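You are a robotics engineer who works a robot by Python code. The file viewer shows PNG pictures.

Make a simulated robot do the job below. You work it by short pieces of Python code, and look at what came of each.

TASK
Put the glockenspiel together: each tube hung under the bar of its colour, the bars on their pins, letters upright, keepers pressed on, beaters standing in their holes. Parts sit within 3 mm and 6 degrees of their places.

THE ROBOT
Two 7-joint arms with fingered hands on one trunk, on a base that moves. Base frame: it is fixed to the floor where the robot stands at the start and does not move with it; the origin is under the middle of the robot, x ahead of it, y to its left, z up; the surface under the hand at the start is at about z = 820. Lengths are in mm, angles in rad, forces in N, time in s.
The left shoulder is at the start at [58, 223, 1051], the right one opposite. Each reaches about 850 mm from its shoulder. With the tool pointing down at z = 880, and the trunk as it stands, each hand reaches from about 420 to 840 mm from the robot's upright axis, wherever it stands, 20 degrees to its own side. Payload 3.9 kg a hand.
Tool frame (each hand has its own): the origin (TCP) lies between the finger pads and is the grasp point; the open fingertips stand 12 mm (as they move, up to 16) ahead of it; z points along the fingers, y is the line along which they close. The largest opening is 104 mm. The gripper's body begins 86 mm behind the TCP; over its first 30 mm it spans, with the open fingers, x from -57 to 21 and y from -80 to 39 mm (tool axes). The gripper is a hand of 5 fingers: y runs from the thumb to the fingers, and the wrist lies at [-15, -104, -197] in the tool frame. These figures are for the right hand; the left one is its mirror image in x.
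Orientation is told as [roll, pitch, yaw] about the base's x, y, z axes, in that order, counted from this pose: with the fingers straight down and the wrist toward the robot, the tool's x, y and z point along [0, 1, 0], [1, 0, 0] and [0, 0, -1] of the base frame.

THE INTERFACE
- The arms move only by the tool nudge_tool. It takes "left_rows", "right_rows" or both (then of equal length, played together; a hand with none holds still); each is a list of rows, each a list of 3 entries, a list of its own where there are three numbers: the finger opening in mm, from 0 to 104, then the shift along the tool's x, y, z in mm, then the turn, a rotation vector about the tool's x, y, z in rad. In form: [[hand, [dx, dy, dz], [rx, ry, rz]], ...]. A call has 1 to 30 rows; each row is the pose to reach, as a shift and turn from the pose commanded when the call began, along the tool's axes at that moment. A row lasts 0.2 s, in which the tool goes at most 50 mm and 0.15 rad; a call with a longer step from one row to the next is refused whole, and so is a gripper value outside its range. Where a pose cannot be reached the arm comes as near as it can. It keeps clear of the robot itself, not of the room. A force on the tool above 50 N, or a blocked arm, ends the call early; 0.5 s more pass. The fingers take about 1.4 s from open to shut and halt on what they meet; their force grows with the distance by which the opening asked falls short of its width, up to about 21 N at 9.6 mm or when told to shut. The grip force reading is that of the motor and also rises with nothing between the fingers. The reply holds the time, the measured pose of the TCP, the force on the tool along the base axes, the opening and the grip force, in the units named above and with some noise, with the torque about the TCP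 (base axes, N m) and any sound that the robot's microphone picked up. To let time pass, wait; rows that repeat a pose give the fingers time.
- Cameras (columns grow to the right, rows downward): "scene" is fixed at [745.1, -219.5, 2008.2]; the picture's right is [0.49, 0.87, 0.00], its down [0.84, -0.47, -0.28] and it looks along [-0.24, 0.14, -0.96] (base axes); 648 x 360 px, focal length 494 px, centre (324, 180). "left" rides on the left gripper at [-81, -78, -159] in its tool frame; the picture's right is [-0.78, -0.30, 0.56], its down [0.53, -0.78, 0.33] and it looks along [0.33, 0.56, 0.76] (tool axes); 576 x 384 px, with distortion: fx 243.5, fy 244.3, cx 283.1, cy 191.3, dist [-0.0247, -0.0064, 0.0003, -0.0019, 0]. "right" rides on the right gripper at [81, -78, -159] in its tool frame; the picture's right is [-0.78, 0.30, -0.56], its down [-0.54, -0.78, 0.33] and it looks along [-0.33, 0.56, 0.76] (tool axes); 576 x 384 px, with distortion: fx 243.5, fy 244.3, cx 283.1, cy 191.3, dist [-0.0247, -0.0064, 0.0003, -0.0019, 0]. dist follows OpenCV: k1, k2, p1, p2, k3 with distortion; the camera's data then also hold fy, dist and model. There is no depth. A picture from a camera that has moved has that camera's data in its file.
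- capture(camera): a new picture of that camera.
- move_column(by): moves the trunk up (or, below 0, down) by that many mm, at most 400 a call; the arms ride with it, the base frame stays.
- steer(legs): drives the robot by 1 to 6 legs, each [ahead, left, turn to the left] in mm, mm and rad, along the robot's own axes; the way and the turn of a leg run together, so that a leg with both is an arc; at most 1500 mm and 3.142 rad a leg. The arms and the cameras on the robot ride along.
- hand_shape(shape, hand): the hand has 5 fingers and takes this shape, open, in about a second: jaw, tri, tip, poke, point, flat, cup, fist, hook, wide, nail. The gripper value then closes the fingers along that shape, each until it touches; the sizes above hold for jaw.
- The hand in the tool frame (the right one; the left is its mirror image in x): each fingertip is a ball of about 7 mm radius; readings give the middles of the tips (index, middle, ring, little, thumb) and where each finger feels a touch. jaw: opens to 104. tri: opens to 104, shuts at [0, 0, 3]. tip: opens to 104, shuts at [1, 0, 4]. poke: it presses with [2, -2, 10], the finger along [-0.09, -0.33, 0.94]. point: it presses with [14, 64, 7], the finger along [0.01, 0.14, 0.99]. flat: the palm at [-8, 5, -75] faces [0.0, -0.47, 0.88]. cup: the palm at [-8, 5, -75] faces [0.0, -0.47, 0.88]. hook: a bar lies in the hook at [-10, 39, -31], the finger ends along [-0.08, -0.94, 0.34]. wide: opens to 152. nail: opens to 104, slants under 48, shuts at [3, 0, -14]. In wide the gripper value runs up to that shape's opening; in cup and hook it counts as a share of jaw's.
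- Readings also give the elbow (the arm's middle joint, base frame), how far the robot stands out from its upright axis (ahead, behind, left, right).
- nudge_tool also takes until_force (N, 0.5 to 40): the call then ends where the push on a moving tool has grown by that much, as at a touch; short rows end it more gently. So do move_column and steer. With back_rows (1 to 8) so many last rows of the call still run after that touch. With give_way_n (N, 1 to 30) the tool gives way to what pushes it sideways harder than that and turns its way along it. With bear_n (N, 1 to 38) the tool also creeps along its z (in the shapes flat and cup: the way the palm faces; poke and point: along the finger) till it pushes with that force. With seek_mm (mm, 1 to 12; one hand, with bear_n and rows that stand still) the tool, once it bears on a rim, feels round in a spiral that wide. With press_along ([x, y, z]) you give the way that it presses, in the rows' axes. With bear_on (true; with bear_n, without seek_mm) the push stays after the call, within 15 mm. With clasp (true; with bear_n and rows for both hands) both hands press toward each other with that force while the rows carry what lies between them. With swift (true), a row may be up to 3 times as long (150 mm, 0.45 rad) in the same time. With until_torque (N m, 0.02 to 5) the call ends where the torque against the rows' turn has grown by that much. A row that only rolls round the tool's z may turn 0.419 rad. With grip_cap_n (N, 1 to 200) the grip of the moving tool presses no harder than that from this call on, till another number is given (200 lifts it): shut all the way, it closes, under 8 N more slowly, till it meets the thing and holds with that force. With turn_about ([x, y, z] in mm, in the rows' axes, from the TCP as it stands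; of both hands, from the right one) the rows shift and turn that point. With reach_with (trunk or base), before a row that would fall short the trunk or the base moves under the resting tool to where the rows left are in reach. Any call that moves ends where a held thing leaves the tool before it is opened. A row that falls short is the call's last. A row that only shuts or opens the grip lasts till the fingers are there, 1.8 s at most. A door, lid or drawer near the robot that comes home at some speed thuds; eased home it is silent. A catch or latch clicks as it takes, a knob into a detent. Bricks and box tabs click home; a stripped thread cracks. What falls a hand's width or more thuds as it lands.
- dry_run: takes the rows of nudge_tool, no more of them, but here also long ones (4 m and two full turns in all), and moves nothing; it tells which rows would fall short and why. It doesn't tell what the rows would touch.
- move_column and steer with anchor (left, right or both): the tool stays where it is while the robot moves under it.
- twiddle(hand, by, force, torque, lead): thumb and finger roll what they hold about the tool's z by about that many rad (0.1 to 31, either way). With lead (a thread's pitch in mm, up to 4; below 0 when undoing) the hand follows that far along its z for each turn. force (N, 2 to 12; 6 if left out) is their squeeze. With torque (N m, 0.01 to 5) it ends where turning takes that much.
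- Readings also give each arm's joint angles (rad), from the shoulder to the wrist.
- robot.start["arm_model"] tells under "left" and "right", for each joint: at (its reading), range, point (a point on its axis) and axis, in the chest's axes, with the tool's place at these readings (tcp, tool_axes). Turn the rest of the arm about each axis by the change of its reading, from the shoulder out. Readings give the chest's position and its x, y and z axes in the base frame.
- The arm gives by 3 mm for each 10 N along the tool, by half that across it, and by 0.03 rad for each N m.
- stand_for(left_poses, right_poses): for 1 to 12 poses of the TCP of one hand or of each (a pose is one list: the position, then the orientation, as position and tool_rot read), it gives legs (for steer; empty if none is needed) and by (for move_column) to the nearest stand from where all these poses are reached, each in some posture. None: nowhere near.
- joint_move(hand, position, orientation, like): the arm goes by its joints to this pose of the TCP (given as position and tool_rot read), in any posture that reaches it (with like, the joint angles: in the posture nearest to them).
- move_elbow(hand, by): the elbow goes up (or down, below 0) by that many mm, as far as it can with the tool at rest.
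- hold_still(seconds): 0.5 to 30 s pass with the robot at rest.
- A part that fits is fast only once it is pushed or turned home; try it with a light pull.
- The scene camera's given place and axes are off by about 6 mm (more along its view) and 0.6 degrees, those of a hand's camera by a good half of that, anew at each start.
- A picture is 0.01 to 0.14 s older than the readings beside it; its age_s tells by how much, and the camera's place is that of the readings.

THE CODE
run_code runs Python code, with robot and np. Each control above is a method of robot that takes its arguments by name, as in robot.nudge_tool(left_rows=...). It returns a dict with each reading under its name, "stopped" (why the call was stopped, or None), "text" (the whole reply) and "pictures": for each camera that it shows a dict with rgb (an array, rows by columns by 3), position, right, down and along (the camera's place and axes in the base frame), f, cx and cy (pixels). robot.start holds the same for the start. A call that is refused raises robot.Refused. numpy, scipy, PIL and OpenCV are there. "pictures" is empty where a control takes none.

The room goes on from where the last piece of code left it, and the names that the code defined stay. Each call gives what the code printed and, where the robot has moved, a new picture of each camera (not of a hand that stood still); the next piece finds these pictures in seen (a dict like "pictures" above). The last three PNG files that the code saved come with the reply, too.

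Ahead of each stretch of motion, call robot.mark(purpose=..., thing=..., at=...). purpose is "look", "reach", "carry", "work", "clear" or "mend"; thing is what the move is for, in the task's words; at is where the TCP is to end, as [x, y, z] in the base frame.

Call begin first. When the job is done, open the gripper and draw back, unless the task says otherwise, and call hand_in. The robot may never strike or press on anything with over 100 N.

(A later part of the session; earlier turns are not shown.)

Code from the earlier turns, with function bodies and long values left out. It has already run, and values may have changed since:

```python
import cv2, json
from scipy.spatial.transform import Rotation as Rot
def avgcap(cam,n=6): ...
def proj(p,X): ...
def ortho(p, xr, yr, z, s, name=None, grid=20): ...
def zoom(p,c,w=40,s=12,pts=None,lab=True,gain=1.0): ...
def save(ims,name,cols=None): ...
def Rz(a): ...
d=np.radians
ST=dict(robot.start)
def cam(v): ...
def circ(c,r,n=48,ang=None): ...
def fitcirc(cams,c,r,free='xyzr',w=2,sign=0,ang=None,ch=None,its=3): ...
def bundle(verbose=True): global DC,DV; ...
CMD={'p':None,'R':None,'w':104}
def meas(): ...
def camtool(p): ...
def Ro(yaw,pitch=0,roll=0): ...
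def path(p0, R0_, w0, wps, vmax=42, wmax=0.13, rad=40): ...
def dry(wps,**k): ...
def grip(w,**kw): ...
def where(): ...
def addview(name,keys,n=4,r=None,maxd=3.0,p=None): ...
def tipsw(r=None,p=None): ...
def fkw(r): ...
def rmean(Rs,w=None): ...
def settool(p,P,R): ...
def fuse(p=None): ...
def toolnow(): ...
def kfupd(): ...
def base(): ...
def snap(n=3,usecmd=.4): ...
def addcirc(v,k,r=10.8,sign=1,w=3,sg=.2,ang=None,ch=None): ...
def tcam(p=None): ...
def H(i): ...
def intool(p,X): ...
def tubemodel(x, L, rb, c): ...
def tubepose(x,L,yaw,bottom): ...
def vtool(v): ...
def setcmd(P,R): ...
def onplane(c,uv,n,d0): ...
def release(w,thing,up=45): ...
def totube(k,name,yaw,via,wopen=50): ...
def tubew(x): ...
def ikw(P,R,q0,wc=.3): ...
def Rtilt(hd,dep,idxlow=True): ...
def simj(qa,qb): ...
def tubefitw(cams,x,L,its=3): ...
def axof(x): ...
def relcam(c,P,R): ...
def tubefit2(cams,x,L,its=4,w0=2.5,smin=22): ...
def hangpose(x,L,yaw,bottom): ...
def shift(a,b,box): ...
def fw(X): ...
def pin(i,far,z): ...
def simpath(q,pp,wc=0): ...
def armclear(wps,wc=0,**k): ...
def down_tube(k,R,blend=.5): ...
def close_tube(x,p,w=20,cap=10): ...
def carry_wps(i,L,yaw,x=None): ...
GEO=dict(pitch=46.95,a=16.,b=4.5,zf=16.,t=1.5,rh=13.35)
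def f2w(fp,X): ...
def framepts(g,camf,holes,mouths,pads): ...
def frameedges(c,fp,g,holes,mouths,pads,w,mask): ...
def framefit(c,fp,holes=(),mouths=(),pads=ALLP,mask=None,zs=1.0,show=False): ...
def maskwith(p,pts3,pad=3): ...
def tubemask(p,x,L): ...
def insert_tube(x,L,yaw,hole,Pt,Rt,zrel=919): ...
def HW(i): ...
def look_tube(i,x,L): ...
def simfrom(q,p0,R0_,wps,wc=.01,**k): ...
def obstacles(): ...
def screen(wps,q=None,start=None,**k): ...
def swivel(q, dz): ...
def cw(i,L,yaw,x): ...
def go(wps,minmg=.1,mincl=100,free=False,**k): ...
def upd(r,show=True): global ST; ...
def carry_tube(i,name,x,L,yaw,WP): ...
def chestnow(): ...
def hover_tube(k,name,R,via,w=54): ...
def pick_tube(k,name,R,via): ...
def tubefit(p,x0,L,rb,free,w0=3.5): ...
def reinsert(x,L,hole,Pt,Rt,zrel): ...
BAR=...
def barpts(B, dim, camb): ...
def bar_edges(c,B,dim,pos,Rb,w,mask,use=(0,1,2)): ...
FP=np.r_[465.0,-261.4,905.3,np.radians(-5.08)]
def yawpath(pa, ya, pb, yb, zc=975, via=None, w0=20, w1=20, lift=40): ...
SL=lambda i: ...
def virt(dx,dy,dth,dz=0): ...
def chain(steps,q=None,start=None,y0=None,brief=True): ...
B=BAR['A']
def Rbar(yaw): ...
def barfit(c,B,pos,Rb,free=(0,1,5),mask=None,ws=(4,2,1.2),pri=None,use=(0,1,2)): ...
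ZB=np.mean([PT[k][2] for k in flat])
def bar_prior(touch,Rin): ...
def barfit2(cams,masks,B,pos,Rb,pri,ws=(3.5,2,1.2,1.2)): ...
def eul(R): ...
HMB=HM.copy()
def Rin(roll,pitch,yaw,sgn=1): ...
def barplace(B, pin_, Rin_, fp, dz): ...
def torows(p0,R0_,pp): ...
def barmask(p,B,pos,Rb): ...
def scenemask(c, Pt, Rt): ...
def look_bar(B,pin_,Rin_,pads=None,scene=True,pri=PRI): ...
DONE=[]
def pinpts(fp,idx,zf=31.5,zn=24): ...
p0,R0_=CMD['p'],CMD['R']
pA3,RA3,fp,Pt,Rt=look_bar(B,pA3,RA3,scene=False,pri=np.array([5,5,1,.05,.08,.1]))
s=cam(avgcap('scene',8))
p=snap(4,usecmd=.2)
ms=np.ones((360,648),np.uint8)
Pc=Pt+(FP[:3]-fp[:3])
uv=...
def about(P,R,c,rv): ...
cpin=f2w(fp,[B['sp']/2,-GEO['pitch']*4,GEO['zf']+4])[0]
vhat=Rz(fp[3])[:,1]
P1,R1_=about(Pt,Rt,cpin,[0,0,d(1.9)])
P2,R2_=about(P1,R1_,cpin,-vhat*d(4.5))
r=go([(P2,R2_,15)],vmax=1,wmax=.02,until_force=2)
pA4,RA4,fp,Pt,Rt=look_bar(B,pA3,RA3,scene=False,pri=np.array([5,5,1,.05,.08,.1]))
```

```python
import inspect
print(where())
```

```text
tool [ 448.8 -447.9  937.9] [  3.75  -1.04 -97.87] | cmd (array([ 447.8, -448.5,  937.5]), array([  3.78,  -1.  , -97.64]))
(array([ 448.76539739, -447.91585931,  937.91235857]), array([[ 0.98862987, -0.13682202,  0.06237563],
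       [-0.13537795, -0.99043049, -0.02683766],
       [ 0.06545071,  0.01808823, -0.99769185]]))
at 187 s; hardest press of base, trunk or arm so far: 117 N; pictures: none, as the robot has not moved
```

```python
print(ST['right_grip_width'],ST['right_grip_force'],ST['right_fingertips'])
p0,R0_=base(); robot.mark(purpose='carry',thing='blue A bar',at=(p0+[0,0,-1.5]).round().tolist())
r=go([(p0+[0,0,-1.5],R0_,CMD['w'])],vmax=3,until_force=1.5)
print(r['right_fingertips'])
```

```text
18.6 7.8 [[8.0, 11.1, 2.7], [-8.4, 16.1, 3.7], [-26.0, -4.3, -66.0], [-36.9, -5.4, -70.5], [0.8, -14.2, 1.2]]
t 187.6 stop stopped in row 1 (right hand): the force on the tool changed by as much as was asked; the commanded pose now lies on the row's line, as far along as the tool got | p [449.1, -447.9, 936.6] o [  3.9  -1.  -97.8] F [-0.4, 0.9, 0.3] w 18.9 7.9 | q [ 1.5   1.92 -1.34  1.24  0.97 -1.46  1.42] el [154.1, -222.6, 1111.7]
[[8.0, 11.1, 2.7], [-8.4, 16.1, 3.7], [-26.0, -4.3, -66.0], [-36.9, -5.4, -70.5], [0.8, -14.2, 1.2]]
at 188 s; hardest press of base, trunk or arm so far: 117 N; pictures: scene
```

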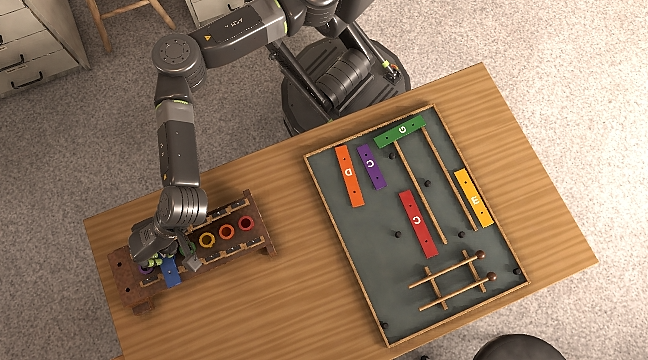

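```python
p0,R0_=release(31,'blue A bar',up=40)
r=go([(p0+[0,0,12],R0_,31),(p0+[0,0,40],R0_,31)],vmax=18)
DONE.append('A')
p=snap(4); s=cam(avgcap('scene',5))
Rw=Rz(FP[3]); c=f2w(FP,[0,-GEO['pitch']*4,GEO['zf']+5])[0]
save([zoom(p,(275,215),100,5),zoom(s,proj(s,c)[0],50,10)],'a.png')
```

```text
t 188.6 stop None | p [449.0, -447.3, 936.2] o [  3.8  -1.  -97.8] F [-0.4, 0.5, 0.3] w 32.2 0.1 | q [ 1.5   1.92 -1.34  1.24  0.97 -1.46  1.43] el [154.1, -222.6, 1111.7]
t 189.7 stop None | p [448.4, -448.6, 975.7] o [  3.8  -1.  -97.8] F [-0.6, -0.6, 0.3] w 32.6 0.1 | q [ 1.48  1.9  -1.19  1.22  0.94 -1.56  1.34] el [161.6, -226.9, 1113.2]
at 190 s; hardest press of base, trunk or arm so far: 117 N; pictures: scene, right, a.png
```

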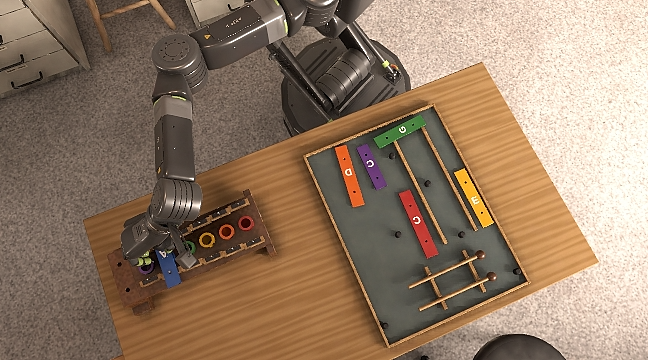

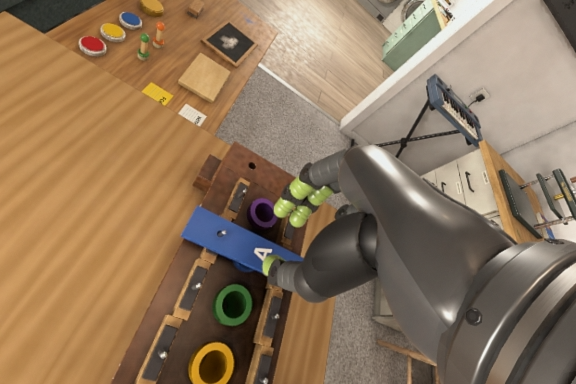

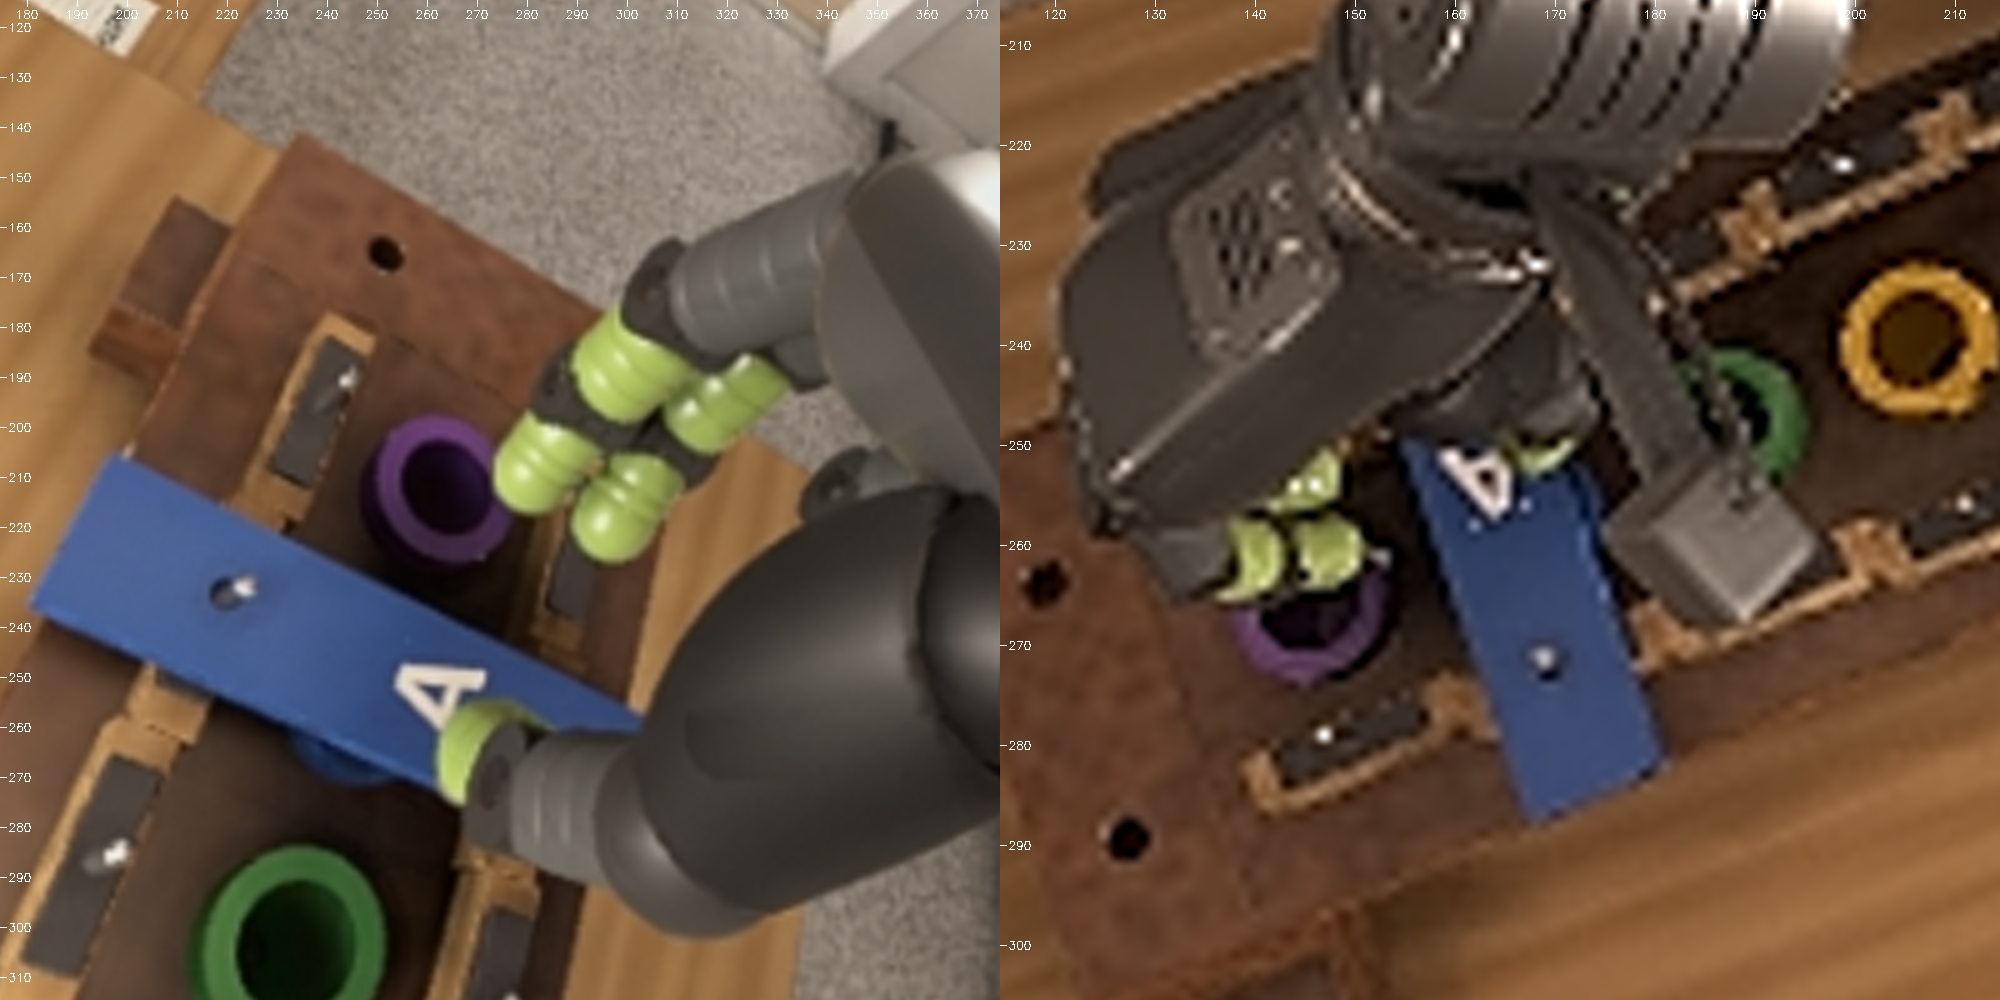

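```python
s=cam(avgcap('scene',8)); S_A=s
im=ortho(s,(540,890),(140,320),838,4.0)
B=BAR['E']
save([im],'a.png')
p0,R0_=base()
Pe=np.r_[B['pos'][:2],ZB+10.5+35]
wp=yawpath(p0,-97.6,Pe+[0,0,25],84.5,via=[560,-120,990],w0=31,w1=8,lift=8)+[(Pe,Rbar(84.5),8)]
print(screen(wp))
sc=screen(wp); q=sc['q']
s2=screen([(np.array([743,232,845.]),Rbar(84.5),8)],q=q,start=(Pe,Rbar(84.5))); print(s2)
pb=np.r_[f2w(FP,[0,-GEO['pitch']*2,0])[0][:2],966]
s3=screen(yawpath([743,232,845],84.5,pb,-95,via=[600,-60,975]),q=s2['q'],start=(np.array([743,232,845.]),Rbar(84.5))); print(s3)
```

```text
{'elbow': 186, 'link': 186, 'mg': np.float64(0.37), 'j': 6, 'err': np.float64(0.0), 'q': array([ 1.44,  0.83, -1.17,  1.26,  1.81, -1.24, -0.8 ]), 'el': array([ 425.,  -38., 1036.])}
{'elbow': 199, 'link': 237, 'mg': np.float64(0.5), 'j': 4, 'err': np.float64(0.0), 'q': array([ 1.5 ,  0.55, -1.15,  0.54,  1.83, -1.35, -1.24]), 'el': array([ 453.,   53., 1041.])}
{'elbow': 190, 'link': 190, 'mg': np.float64(0.26), 'j': 6, 'err': np.float64(0.0), 'q': array([ 1.48,  1.92, -1.21,  1.54,  0.98, -1.75,  1.53]), 'el': array([ 153., -225., 1113.])}
at 190 s; hardest press of base, trunk or arm so far: 117 N; pictures: a.png
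```

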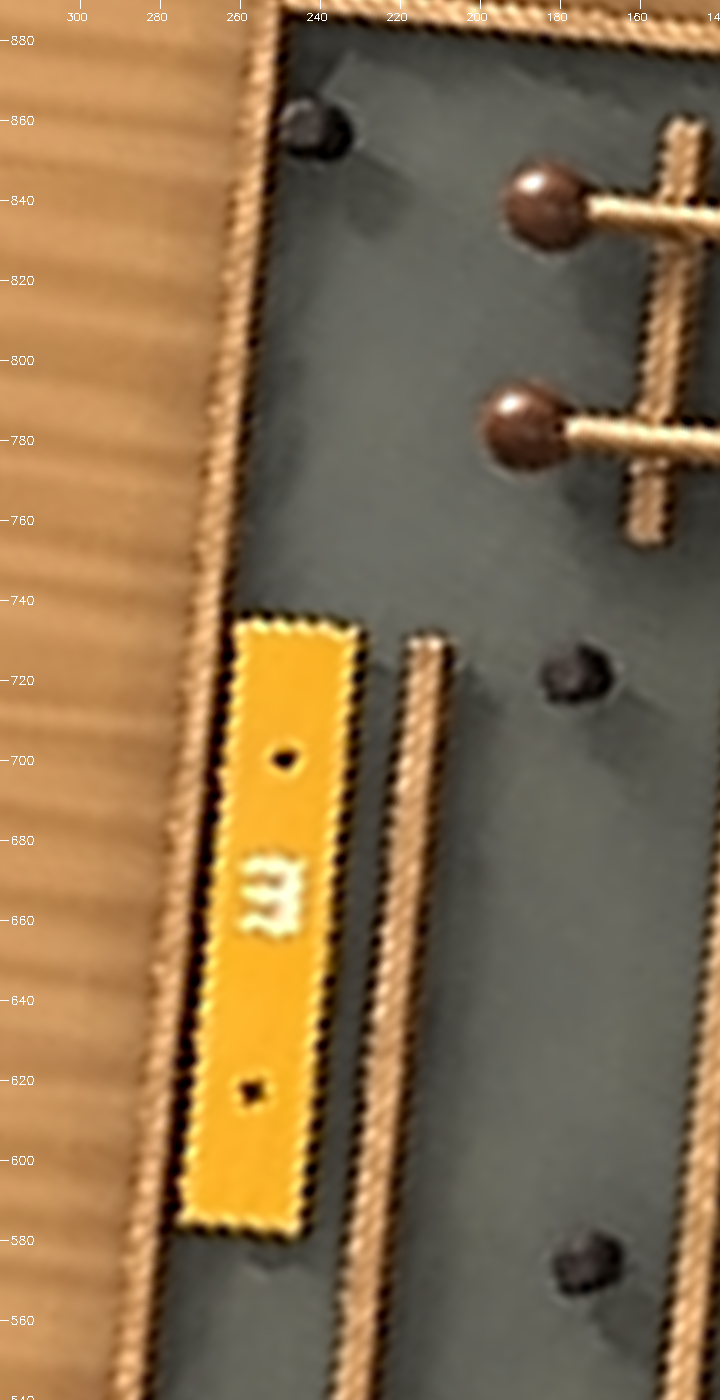

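```python
robot.mark(purpose='reach',thing='yellow E bar',at=[658,253,845])
r=go(wp,hold=1)
p=snap(4); Pt,Rt=p['tool']; print(Pt, r['right_fingertips'])
Rb=Rz(np.radians(B['ang'])); pos=np.r_[B['pos'][:2],ZB]
pw,Rw,e,uv=barfit(cam(p),B,pos,Rb); print(pw,np.degrees(np.arctan2(Rw[1,0],Rw[0,0])),e)
save([zoom(p,(275,235),110,4,pts=uv)],'a.png')
```

```text
t 195.7 stop None | p [658.8, 255.6, 880.3] o [-0.2 -0.7 84.9] F [0.7, 0.3, -0.3] w 7.7 0.1 | q [ 1.46  0.86 -1.21  1.28  1.83 -1.22 -0.8 ] el [425.9, -39.4, 1043.1]
[657.61546857 254.75648109 880.43858584] [[9.4, 11.1, 4.0], [-8.5, 11.3, 3.3], [-25.7, -6.6, -54.1], [-36.1, -8.4, -62.2], [0.5, -12.0, 3.5]]
[659.01669878 254.43770377 834.85267315] 174.32844755275127 (np.float64(0.09), 44)
at 196 s; hardest press of base, trunk or arm so far: 117 N; pictures: scene, right, a.png
```

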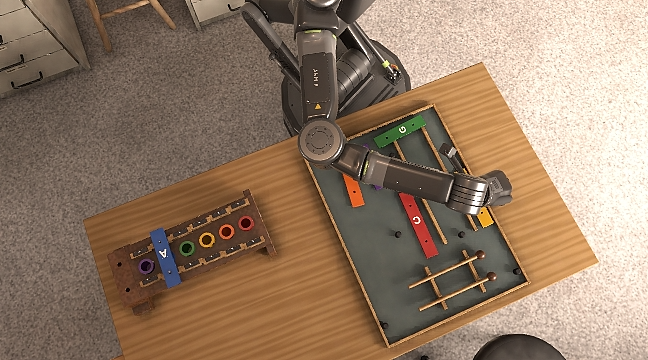

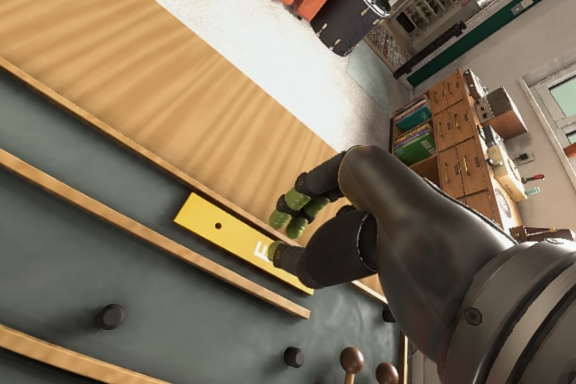

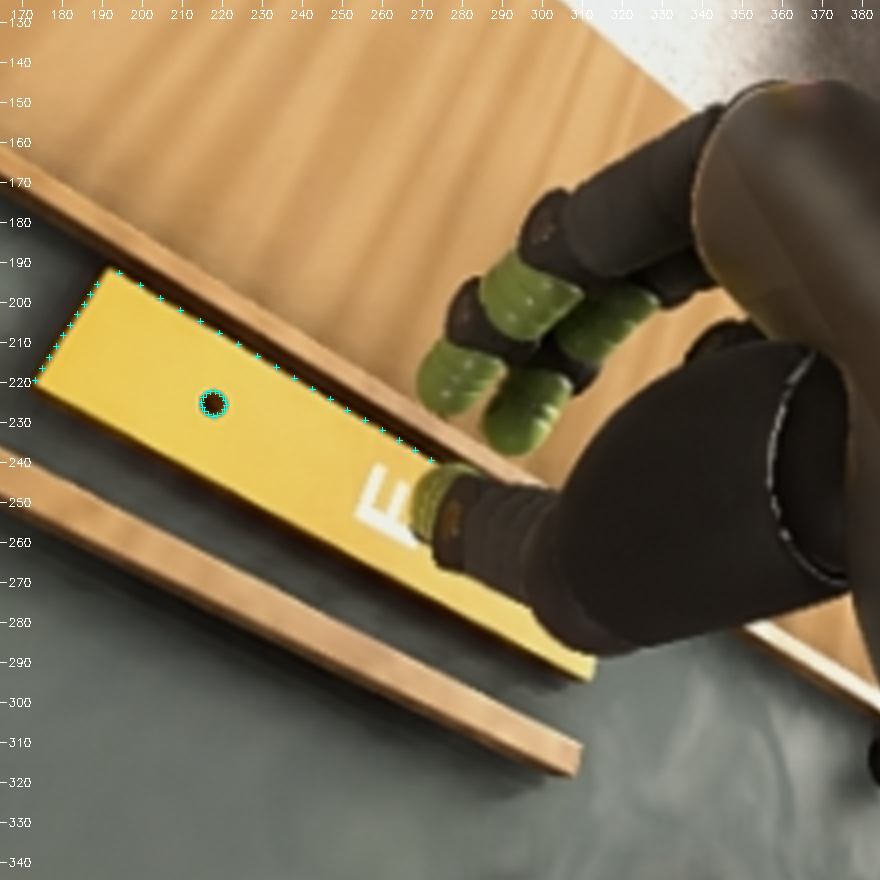

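```python
aE=np.radians(174.33-180); uE=np.array([np.cos(aE),np.sin(aE),0]); vE=np.array([-np.sin(aE),np.cos(aE),0])
p0,R0_=base(); off=p0-Pt; print('cmd-meas',off)
Pc=pw-3.5*vE; Pc[2]=ZB+10.8
RE=Rbar(84.3)
r=go([(Pc+off*[1,1,0]+[0,0,5],RE,2)],vmax=25)
r=go([(Pc+off*[1,1,0]+[0,0,-4],RE,2)],vmax=4,until_force=2)
print(r['right_fingertips'])
p1,R1_=base()
robot.mark(purpose='work',thing='yellow E bar',at=(p1+88*uE-13*vE).round().tolist())
r=go([(p1+30*uE-4*vE,R1_,2)],vmax=9,bear_n=3)
p=snap(4); Pt,Rt=p['tool']; print(Pt, r['right_fingertips'])
pw2,Rw2,e,uv=barfit(cam(p),B,pw+30*uE-4*vE,Rw,ws=(6,4,2,1.2)); print(pw2,np.degrees(np.arctan2(Rw2[1,0],Rw2[0,0])),e)
save([zoom(p,(255,235),110,4,pts=uv)],'a.png')
```

```text
cmd-meas [ 0.40067116 -0.5369322  -0.05357793]
t 197.5 stop None | p [659.5, 250.0, 851.9] o [-0.1 -0.8 84.3] F [0.1, -0.3, -0.3] w 0.1 8.5 | q [ 1.4   0.86 -1.21  1.28  1.82 -1.18 -0.83] el [420.2, -42.1, 1031.9]
t 198.8 stop stopped in row 4 (right hand): the force on the tool changed by as much as was asked; the commanded pose now lies on the row's line, as far along as the tool got | p [658.0, 251.7, 844.5] o [-0.1 -0.8 84.3] F [-0.8, 0.1, 0.0] w 0.1 8.3 | q [ 1.39  0.86 -1.21  1.28  1.81 -1.17 -0.83] el [421.5, -44.3, 1027.4]
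[[7.5, 2.7, 4.2], [-8.5, 4.3, 4.1], [-25.3, -4.1, -66.5], [-36.7, -4.6, -71.3], [0.9, -4.2, 2.5]]
t 200.1 stop None | p [685.7, 244.8, 845.6] o [ 0.  -0.9 84.3] F [-0.8, 1.0, 3.9] w 0.1 8.3 | q [ 1.41  0.79 -1.19  1.1   1.83 -1.22 -0.93] el [430.1, -19.0, 1027.8]
[685.67638724 244.52357057 845.97460941] [[7.5, 2.7, 4.2], [-8.5, 4.3, 4.1], [-25.3, -4.1, -66.5], [-36.7, -4.6, -71.3], [0.9, -4.2, 2.5]]
[701.49037158 250.64651652 834.85267315] 174.37132849763512 (np.float64(0.07), 19)
at 200 s; hardest press of base, trunk or arm so far: 117 N; pictures: scene, right, a.png
```

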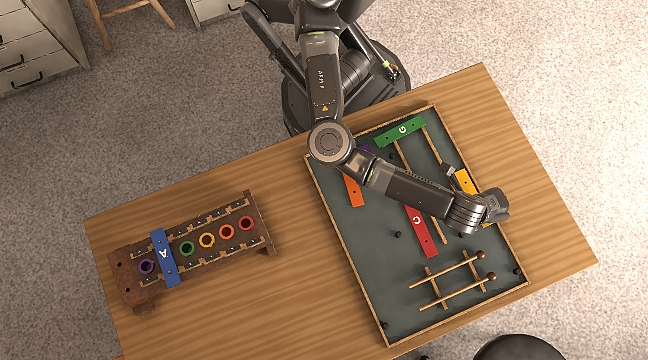

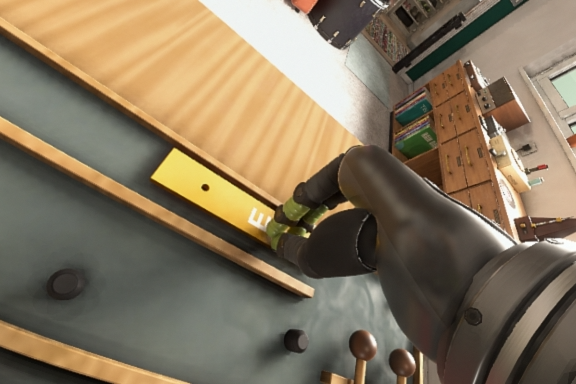

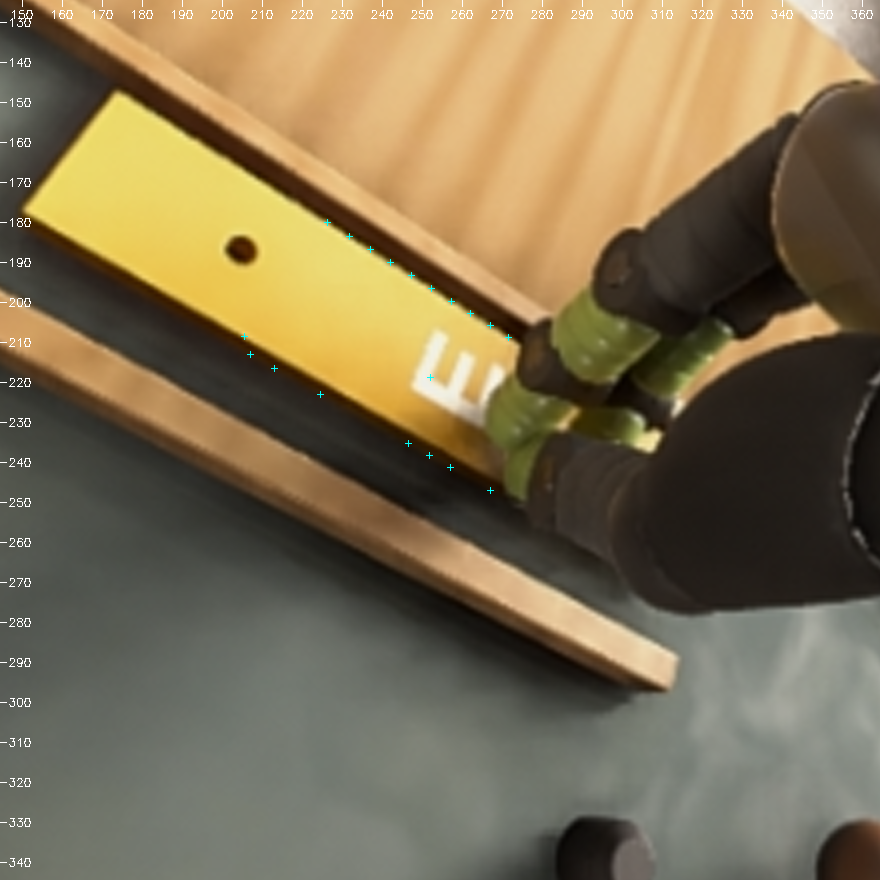

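```python
c=cam(p)
pw3,Rw3,e,uv=barfit(c,B,pw,Rw); print(pw3,np.degrees(np.arctan2(Rw3[1,0],Rw3[0,0])),e)
def orthof(c,o,u,v,ur,vr,z,s):
    H=int((ur[1]-ur[0])*s);W=int((vr[1]-vr[0])*s)
    us=ur[1]-(np.arange(H)+.5)/s; vs=vr[1]-(np.arange(W)+.5)/s; U,V=np.meshgrid(us,vs,indexing='ij')
    X=o+U.ravel()[:,None]*u+V.ravel()[:,None]*v; X[:,2]=z; q=proj(c,X).astype(np.float32)
    im=cv2.remap(c['rgb'],q[:,0].reshape(H,W),q[:,1].reshape(H,W),cv2.INTER_CUBIC).copy()
    for a in range(int(np.ceil(ur[0]/10)*10),int(ur[1]),10):
        r_=int((ur[1]-a)*s); cv2.line(im,(0,r_),(8,r_),(255,255,255),1); cv2.putText(im,str(a),(10,r_+4),0,.4,(255,255,255),1)
    for a in range(int(np.ceil(vr[0]/5)*5),int(vr[1]),5):
        c_=int((vr[1]-a)*s); cv2.line(im,(c_,0),(c_,10),(255,255,255),1)
        if a%10==0: cv2.putText(im,str(a),(c_-10,22),0,.4,(255,255,255),1)
    return im
save([orthof(c,pw3,uE,vE,(-110,90),(-55,40),840,6),orthof(c,pw3,uE,vE,(-110,90),(-55,40),ZB,6)],'a.png')
```

```text
[658.92240382 254.88479683 834.85267315] 174.49029557502553 (np.float64(0.06), 57)
at 200 s; hardest press of base, trunk or arm so far: 117 N; pictures: a.png
```

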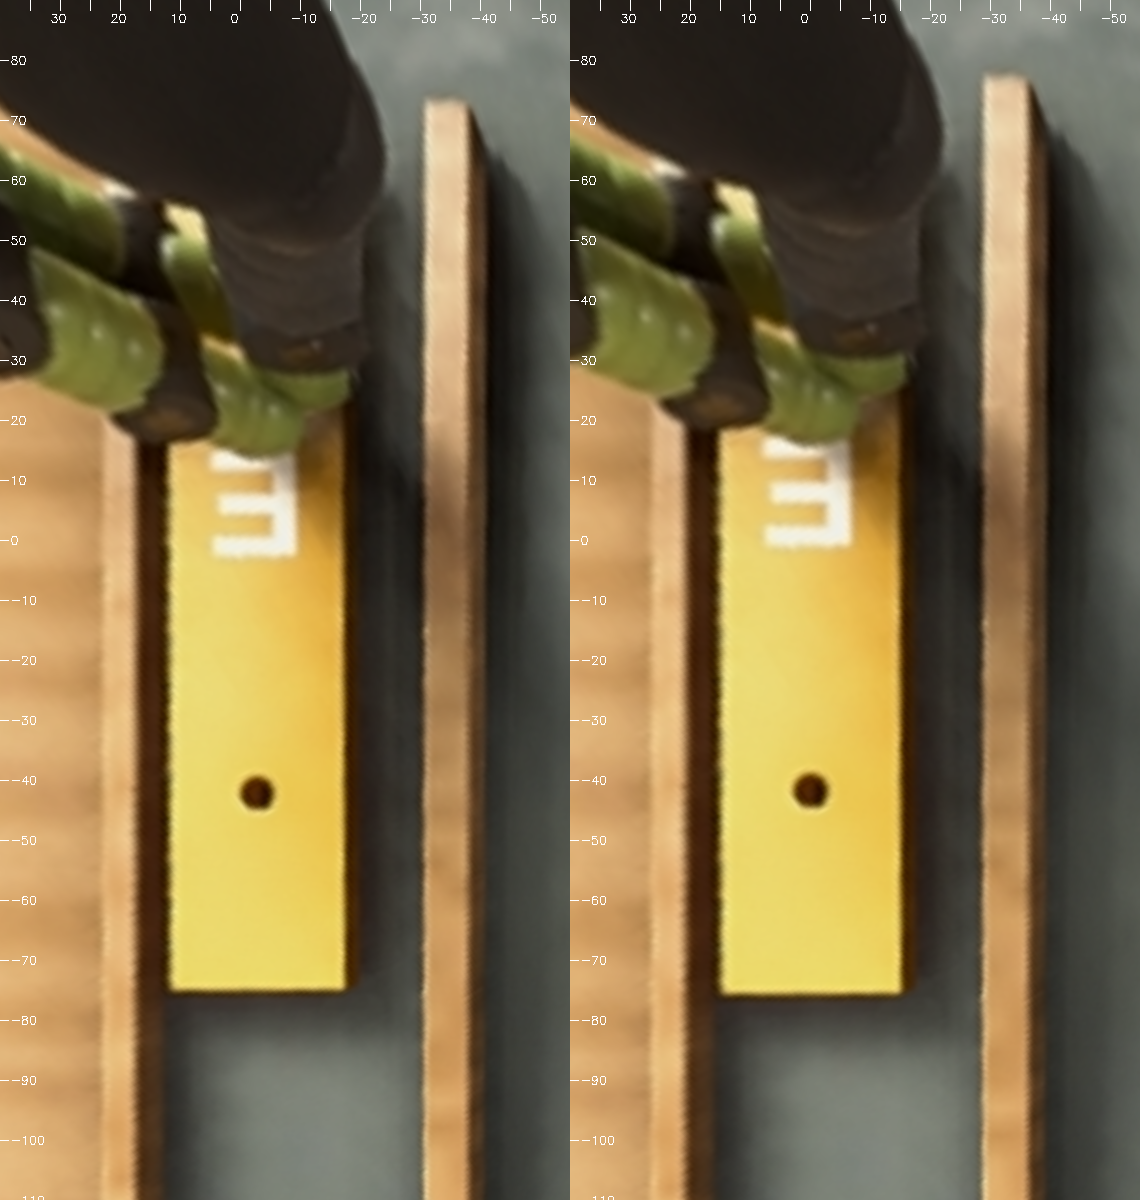

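```python
aE=np.radians(174.45-180); uE=np.array([np.cos(aE),np.sin(aE),0]); vE=np.array([-np.sin(aE),np.cos(aE),0]); oE=pw3.copy()
def EP(u,v,z): q=oE+u*uE+v*vE; q[2]=z; return q
RE=Rbar(84.45); p0,R0_=base()
robot.mark(purpose='reach',thing='yellow E bar',at=EP(-98,3.5,842).round().tolist())
r=go([(p0+[0,0,14],RE,2),(EP(-98,3,862),RE,2),(EP(-98,3,850),RE,2)],vmax=30,rad=12,hold=1)
p=snap(4); Pt,Rt=p['tool']; print('meas uv',(Pt-oE)@uE,(Pt-oE)@vE,Pt[2])
c=cam(p)
save([orthof(c,oE,uE,vE,(-150,-20),(-55,40),840,6)],'a.png')
```

```text
t 201.9 stop None | p [563.3, 265.3, 847.8] o [-0.2 -0.7 84.3] F [0.7, 0.1, -0.7] w 0.1 7.7 | q [ 1.34  1.03 -1.23  1.74  1.7  -1.05 -0.52] el [394.2, -89.5, 1026.6]
meas uv -97.06743505364994 1.5740776135709724 848.7181569523457
at 202 s; hardest press of base, trunk or arm so far: 117 N; pictures: scene, right, a.png
```

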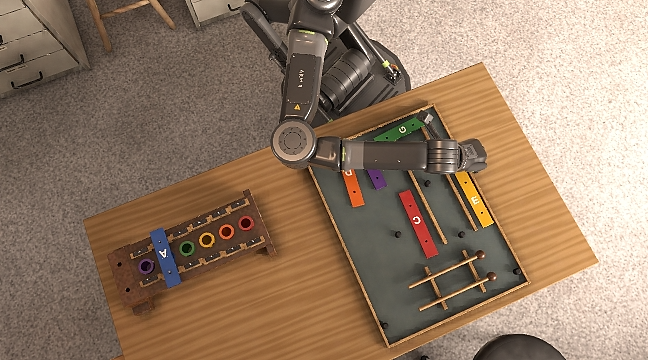

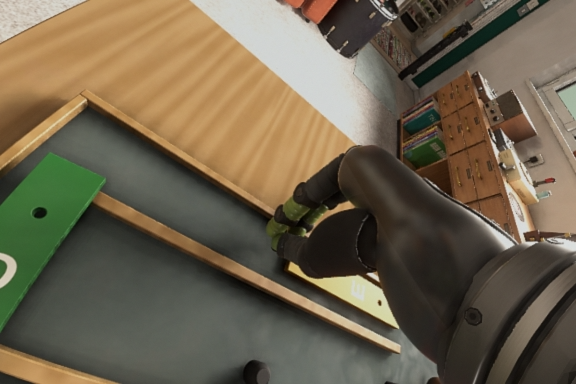

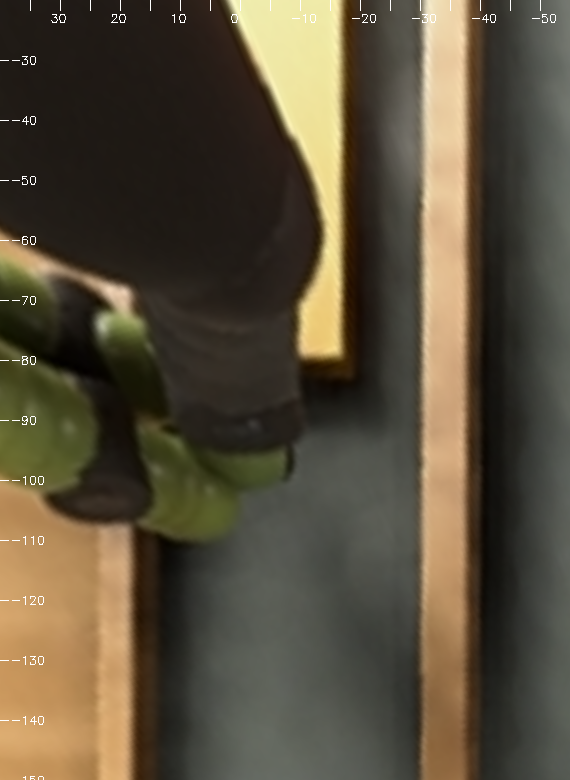

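```python
robot.mark(purpose='work',thing='yellow E bar',at=EP(0,5,842).round().tolist())
r=go([(EP(-96,4.8,842.5),RE,2),(EP(-90,4.8,842.3),RE,2),(EP(-36,4.8,842.3),RE,2)],vmax=5,rad=3,until_force=4)
p=snap(4); Pt,Rt=p['tool']; print('meas uv',(Pt-oE)@uE,(Pt-oE)@vE,Pt[2])
s=cam(avgcap('scene',5))
save([orthof(s,oE,uE,vE,(-50,180),(-75,40),ZB,4),orthof(cam(p),oE,uE,vE,(-50,180),(-75,40),ZB,4)],'a.png')
```

```text
t 205.2 stop None | p [623.6, 264.3, 842.4] o [-0.1 -0.7 84.9] F [-0.7, 0.0, 1.3] w 0.1 7.8 | q [ 1.35  0.91 -1.19  1.45  1.76 -1.12 -0.71] el [411.8, -58.9, 1020.4]
meas uv -36.57984382964607 5.409896805803152 842.6838335008027
at 205 s; hardest press of base, trunk or arm so far: 117 N; pictures: scene, right, a.png
```

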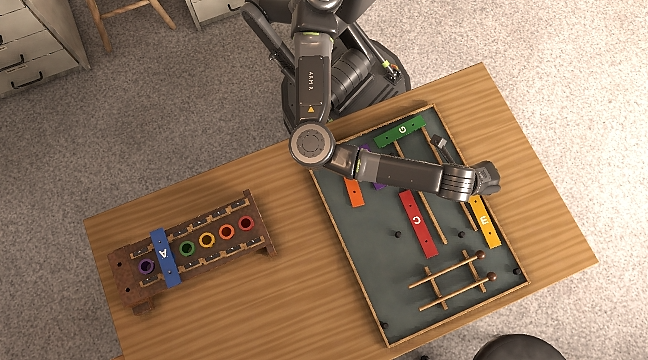

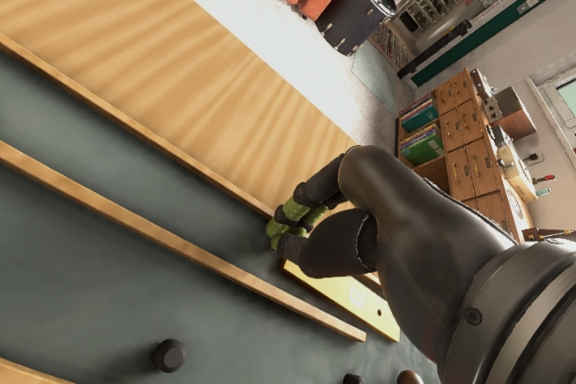

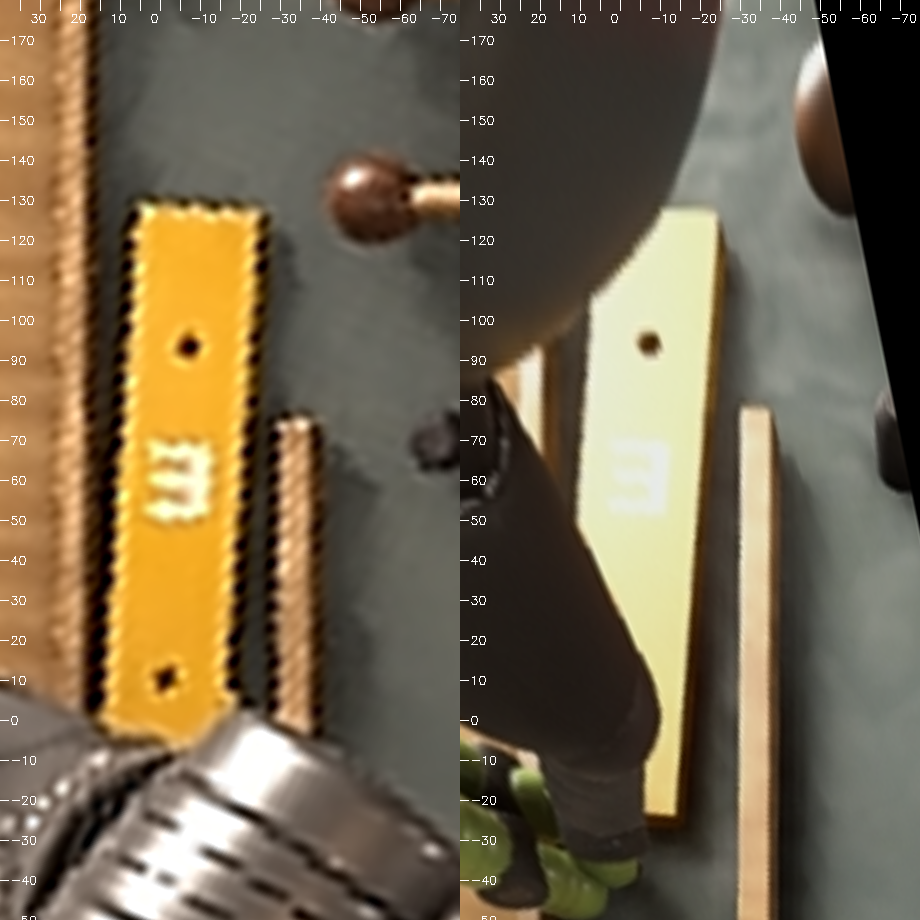

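```python
r=go([(EP(10,4.6,842.3),RE,2)],vmax=5,until_force=4)
p=snap(4); Pt,Rt=p['tool']; print('meas uv',(Pt-oE)@uE,(Pt-oE)@vE,Pt[2])
s=cam(avgcap('scene',5))
pe,Re,e,uv=barfit(s,B,EP(98,-12,ZB),Rz(np.radians(174.45-9.5)),mask=scenemask(s,Pt,Rt),ws=(3,2,1.2,1.2)); print(pe,(pe-oE)@uE,(pe-oE)@vE,np.degrees(np.arctan2(Re[1,0],Re[0,0])),e)
save([orthof(s,oE,uE,vE,(-10,220),(-75,40),ZB,4),orthof(cam(p),oE,uE,vE,(-10,220),(-75,40),ZB,4)],'a.png')
```

```text
t 207.9 stop None | p [668.7, 258.6, 841.0] o [ 0.2 -0.7 84.3] F [0.0, -0.2, -1.1] w 0.1 8.2 | q [ 1.39  0.81 -1.2   1.2   1.81 -1.18 -0.86] el [425.1, -30.3, 1020.8]
meas uv 9.746228977437466 4.362003139793679 841.452061549052
[757.1838065  235.08511713 834.85267315] 99.71568413879149 -10.203573362638659 166.9573051612884 (np.float64(0.19), 68)
at 208 s; hardest press of base, trunk or arm so far: 117 N; pictures: scene, right, a.png
```

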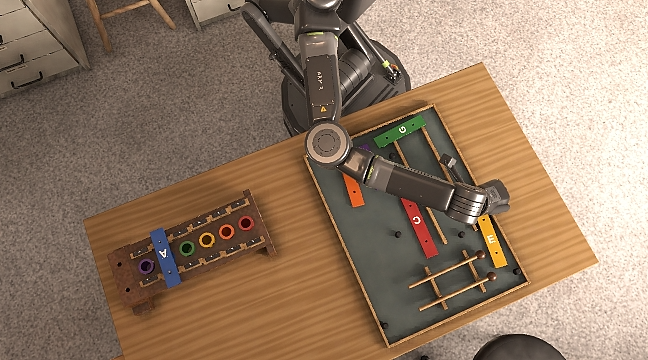

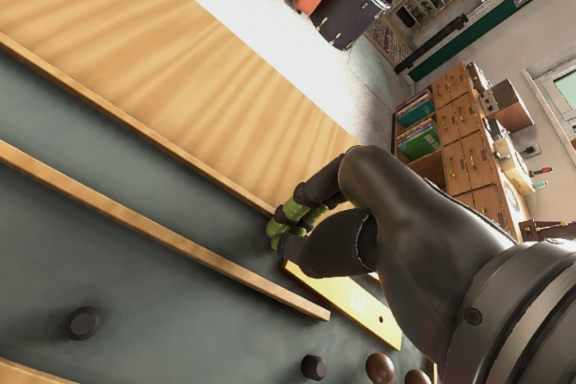

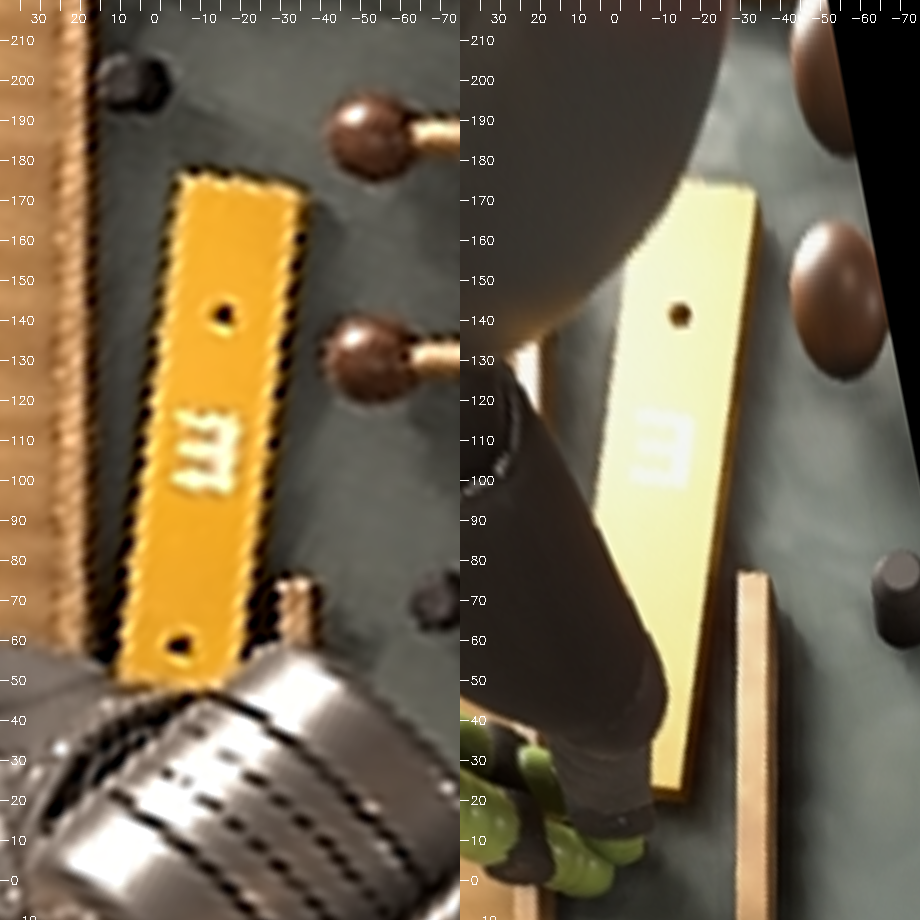

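```python
p0,R0_=base(); ang=np.degrees(np.arctan2(Re[1,0],Re[0,0])); yawE=ang-90
Pg=pe-Re[:,0]*2+Re[:,1]*3; Pg[2]=841
robot.mark(purpose='reach',thing='yellow E bar',at=Pg.round().tolist())
r=go([(p0-2*uE+[0,0,14],RE,3),(Pg+[0,0,30],Rbar(yawE),30),(Pg+[0,0,18],Rbar(yawE),30)],vmax=30,rad=10,hold=2)
p=snap(4); Pt,Rt=p['tool']; tips=np.array(r['right_fingertips']); print(tips[[0,1,4]])
pw,Rw,e,uv=barfit(cam(p),B,pe,Re); print(pw,(pw-oE)@uE,(pw-oE)@vE,np.degrees(np.arctan2(Rw[1,0],Rw[0,0])),e)
T=Pt+tips[[0,1,4]]@Rt.T; print('tips v',(T-oE)@vE,'u',(T-oE)@uE,'rel bar',((T-pw)@Rw).round(1))
save([zoom(p,(255,235),110,4,pts=uv),orthof(cam(p),oE,uE,vE,(0,170),(-75,40),840,5)],'a.png')
```

```text
t 209.7 stop None | p [760.4, 233.0, 858.7] o [-0.1 -0.8 77.1] F [-0.2, 0.5, -0.5] w 29.2 0.0 | q [ 1.52  0.57 -1.14  0.57  1.79 -1.3  -1.1 ] el [454.1, 50.3, 1046.5]
[[  8.8  21.9   5. ]
 [ -8.1  22.    4.5]
 [ -0.4 -22.6   2.9]]
[756.96165496 235.59378118 834.85267315] 99.44537888462627 -9.718779081713778 166.92699842239733 (np.float64(0.06), 49)
tips v [  9.43641417   7.3413357  -35.90521567] u [ 96.30297565 113.07240147  99.66190534] rel bar [[  5.6 -18.6  19.1]
 [-11.3 -18.7  19.6]
 [ -3.6  25.9  20.6]]
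at 210 s; hardest press of base, trunk or arm so far: 117 N; pictures: scene, right, a.png
```

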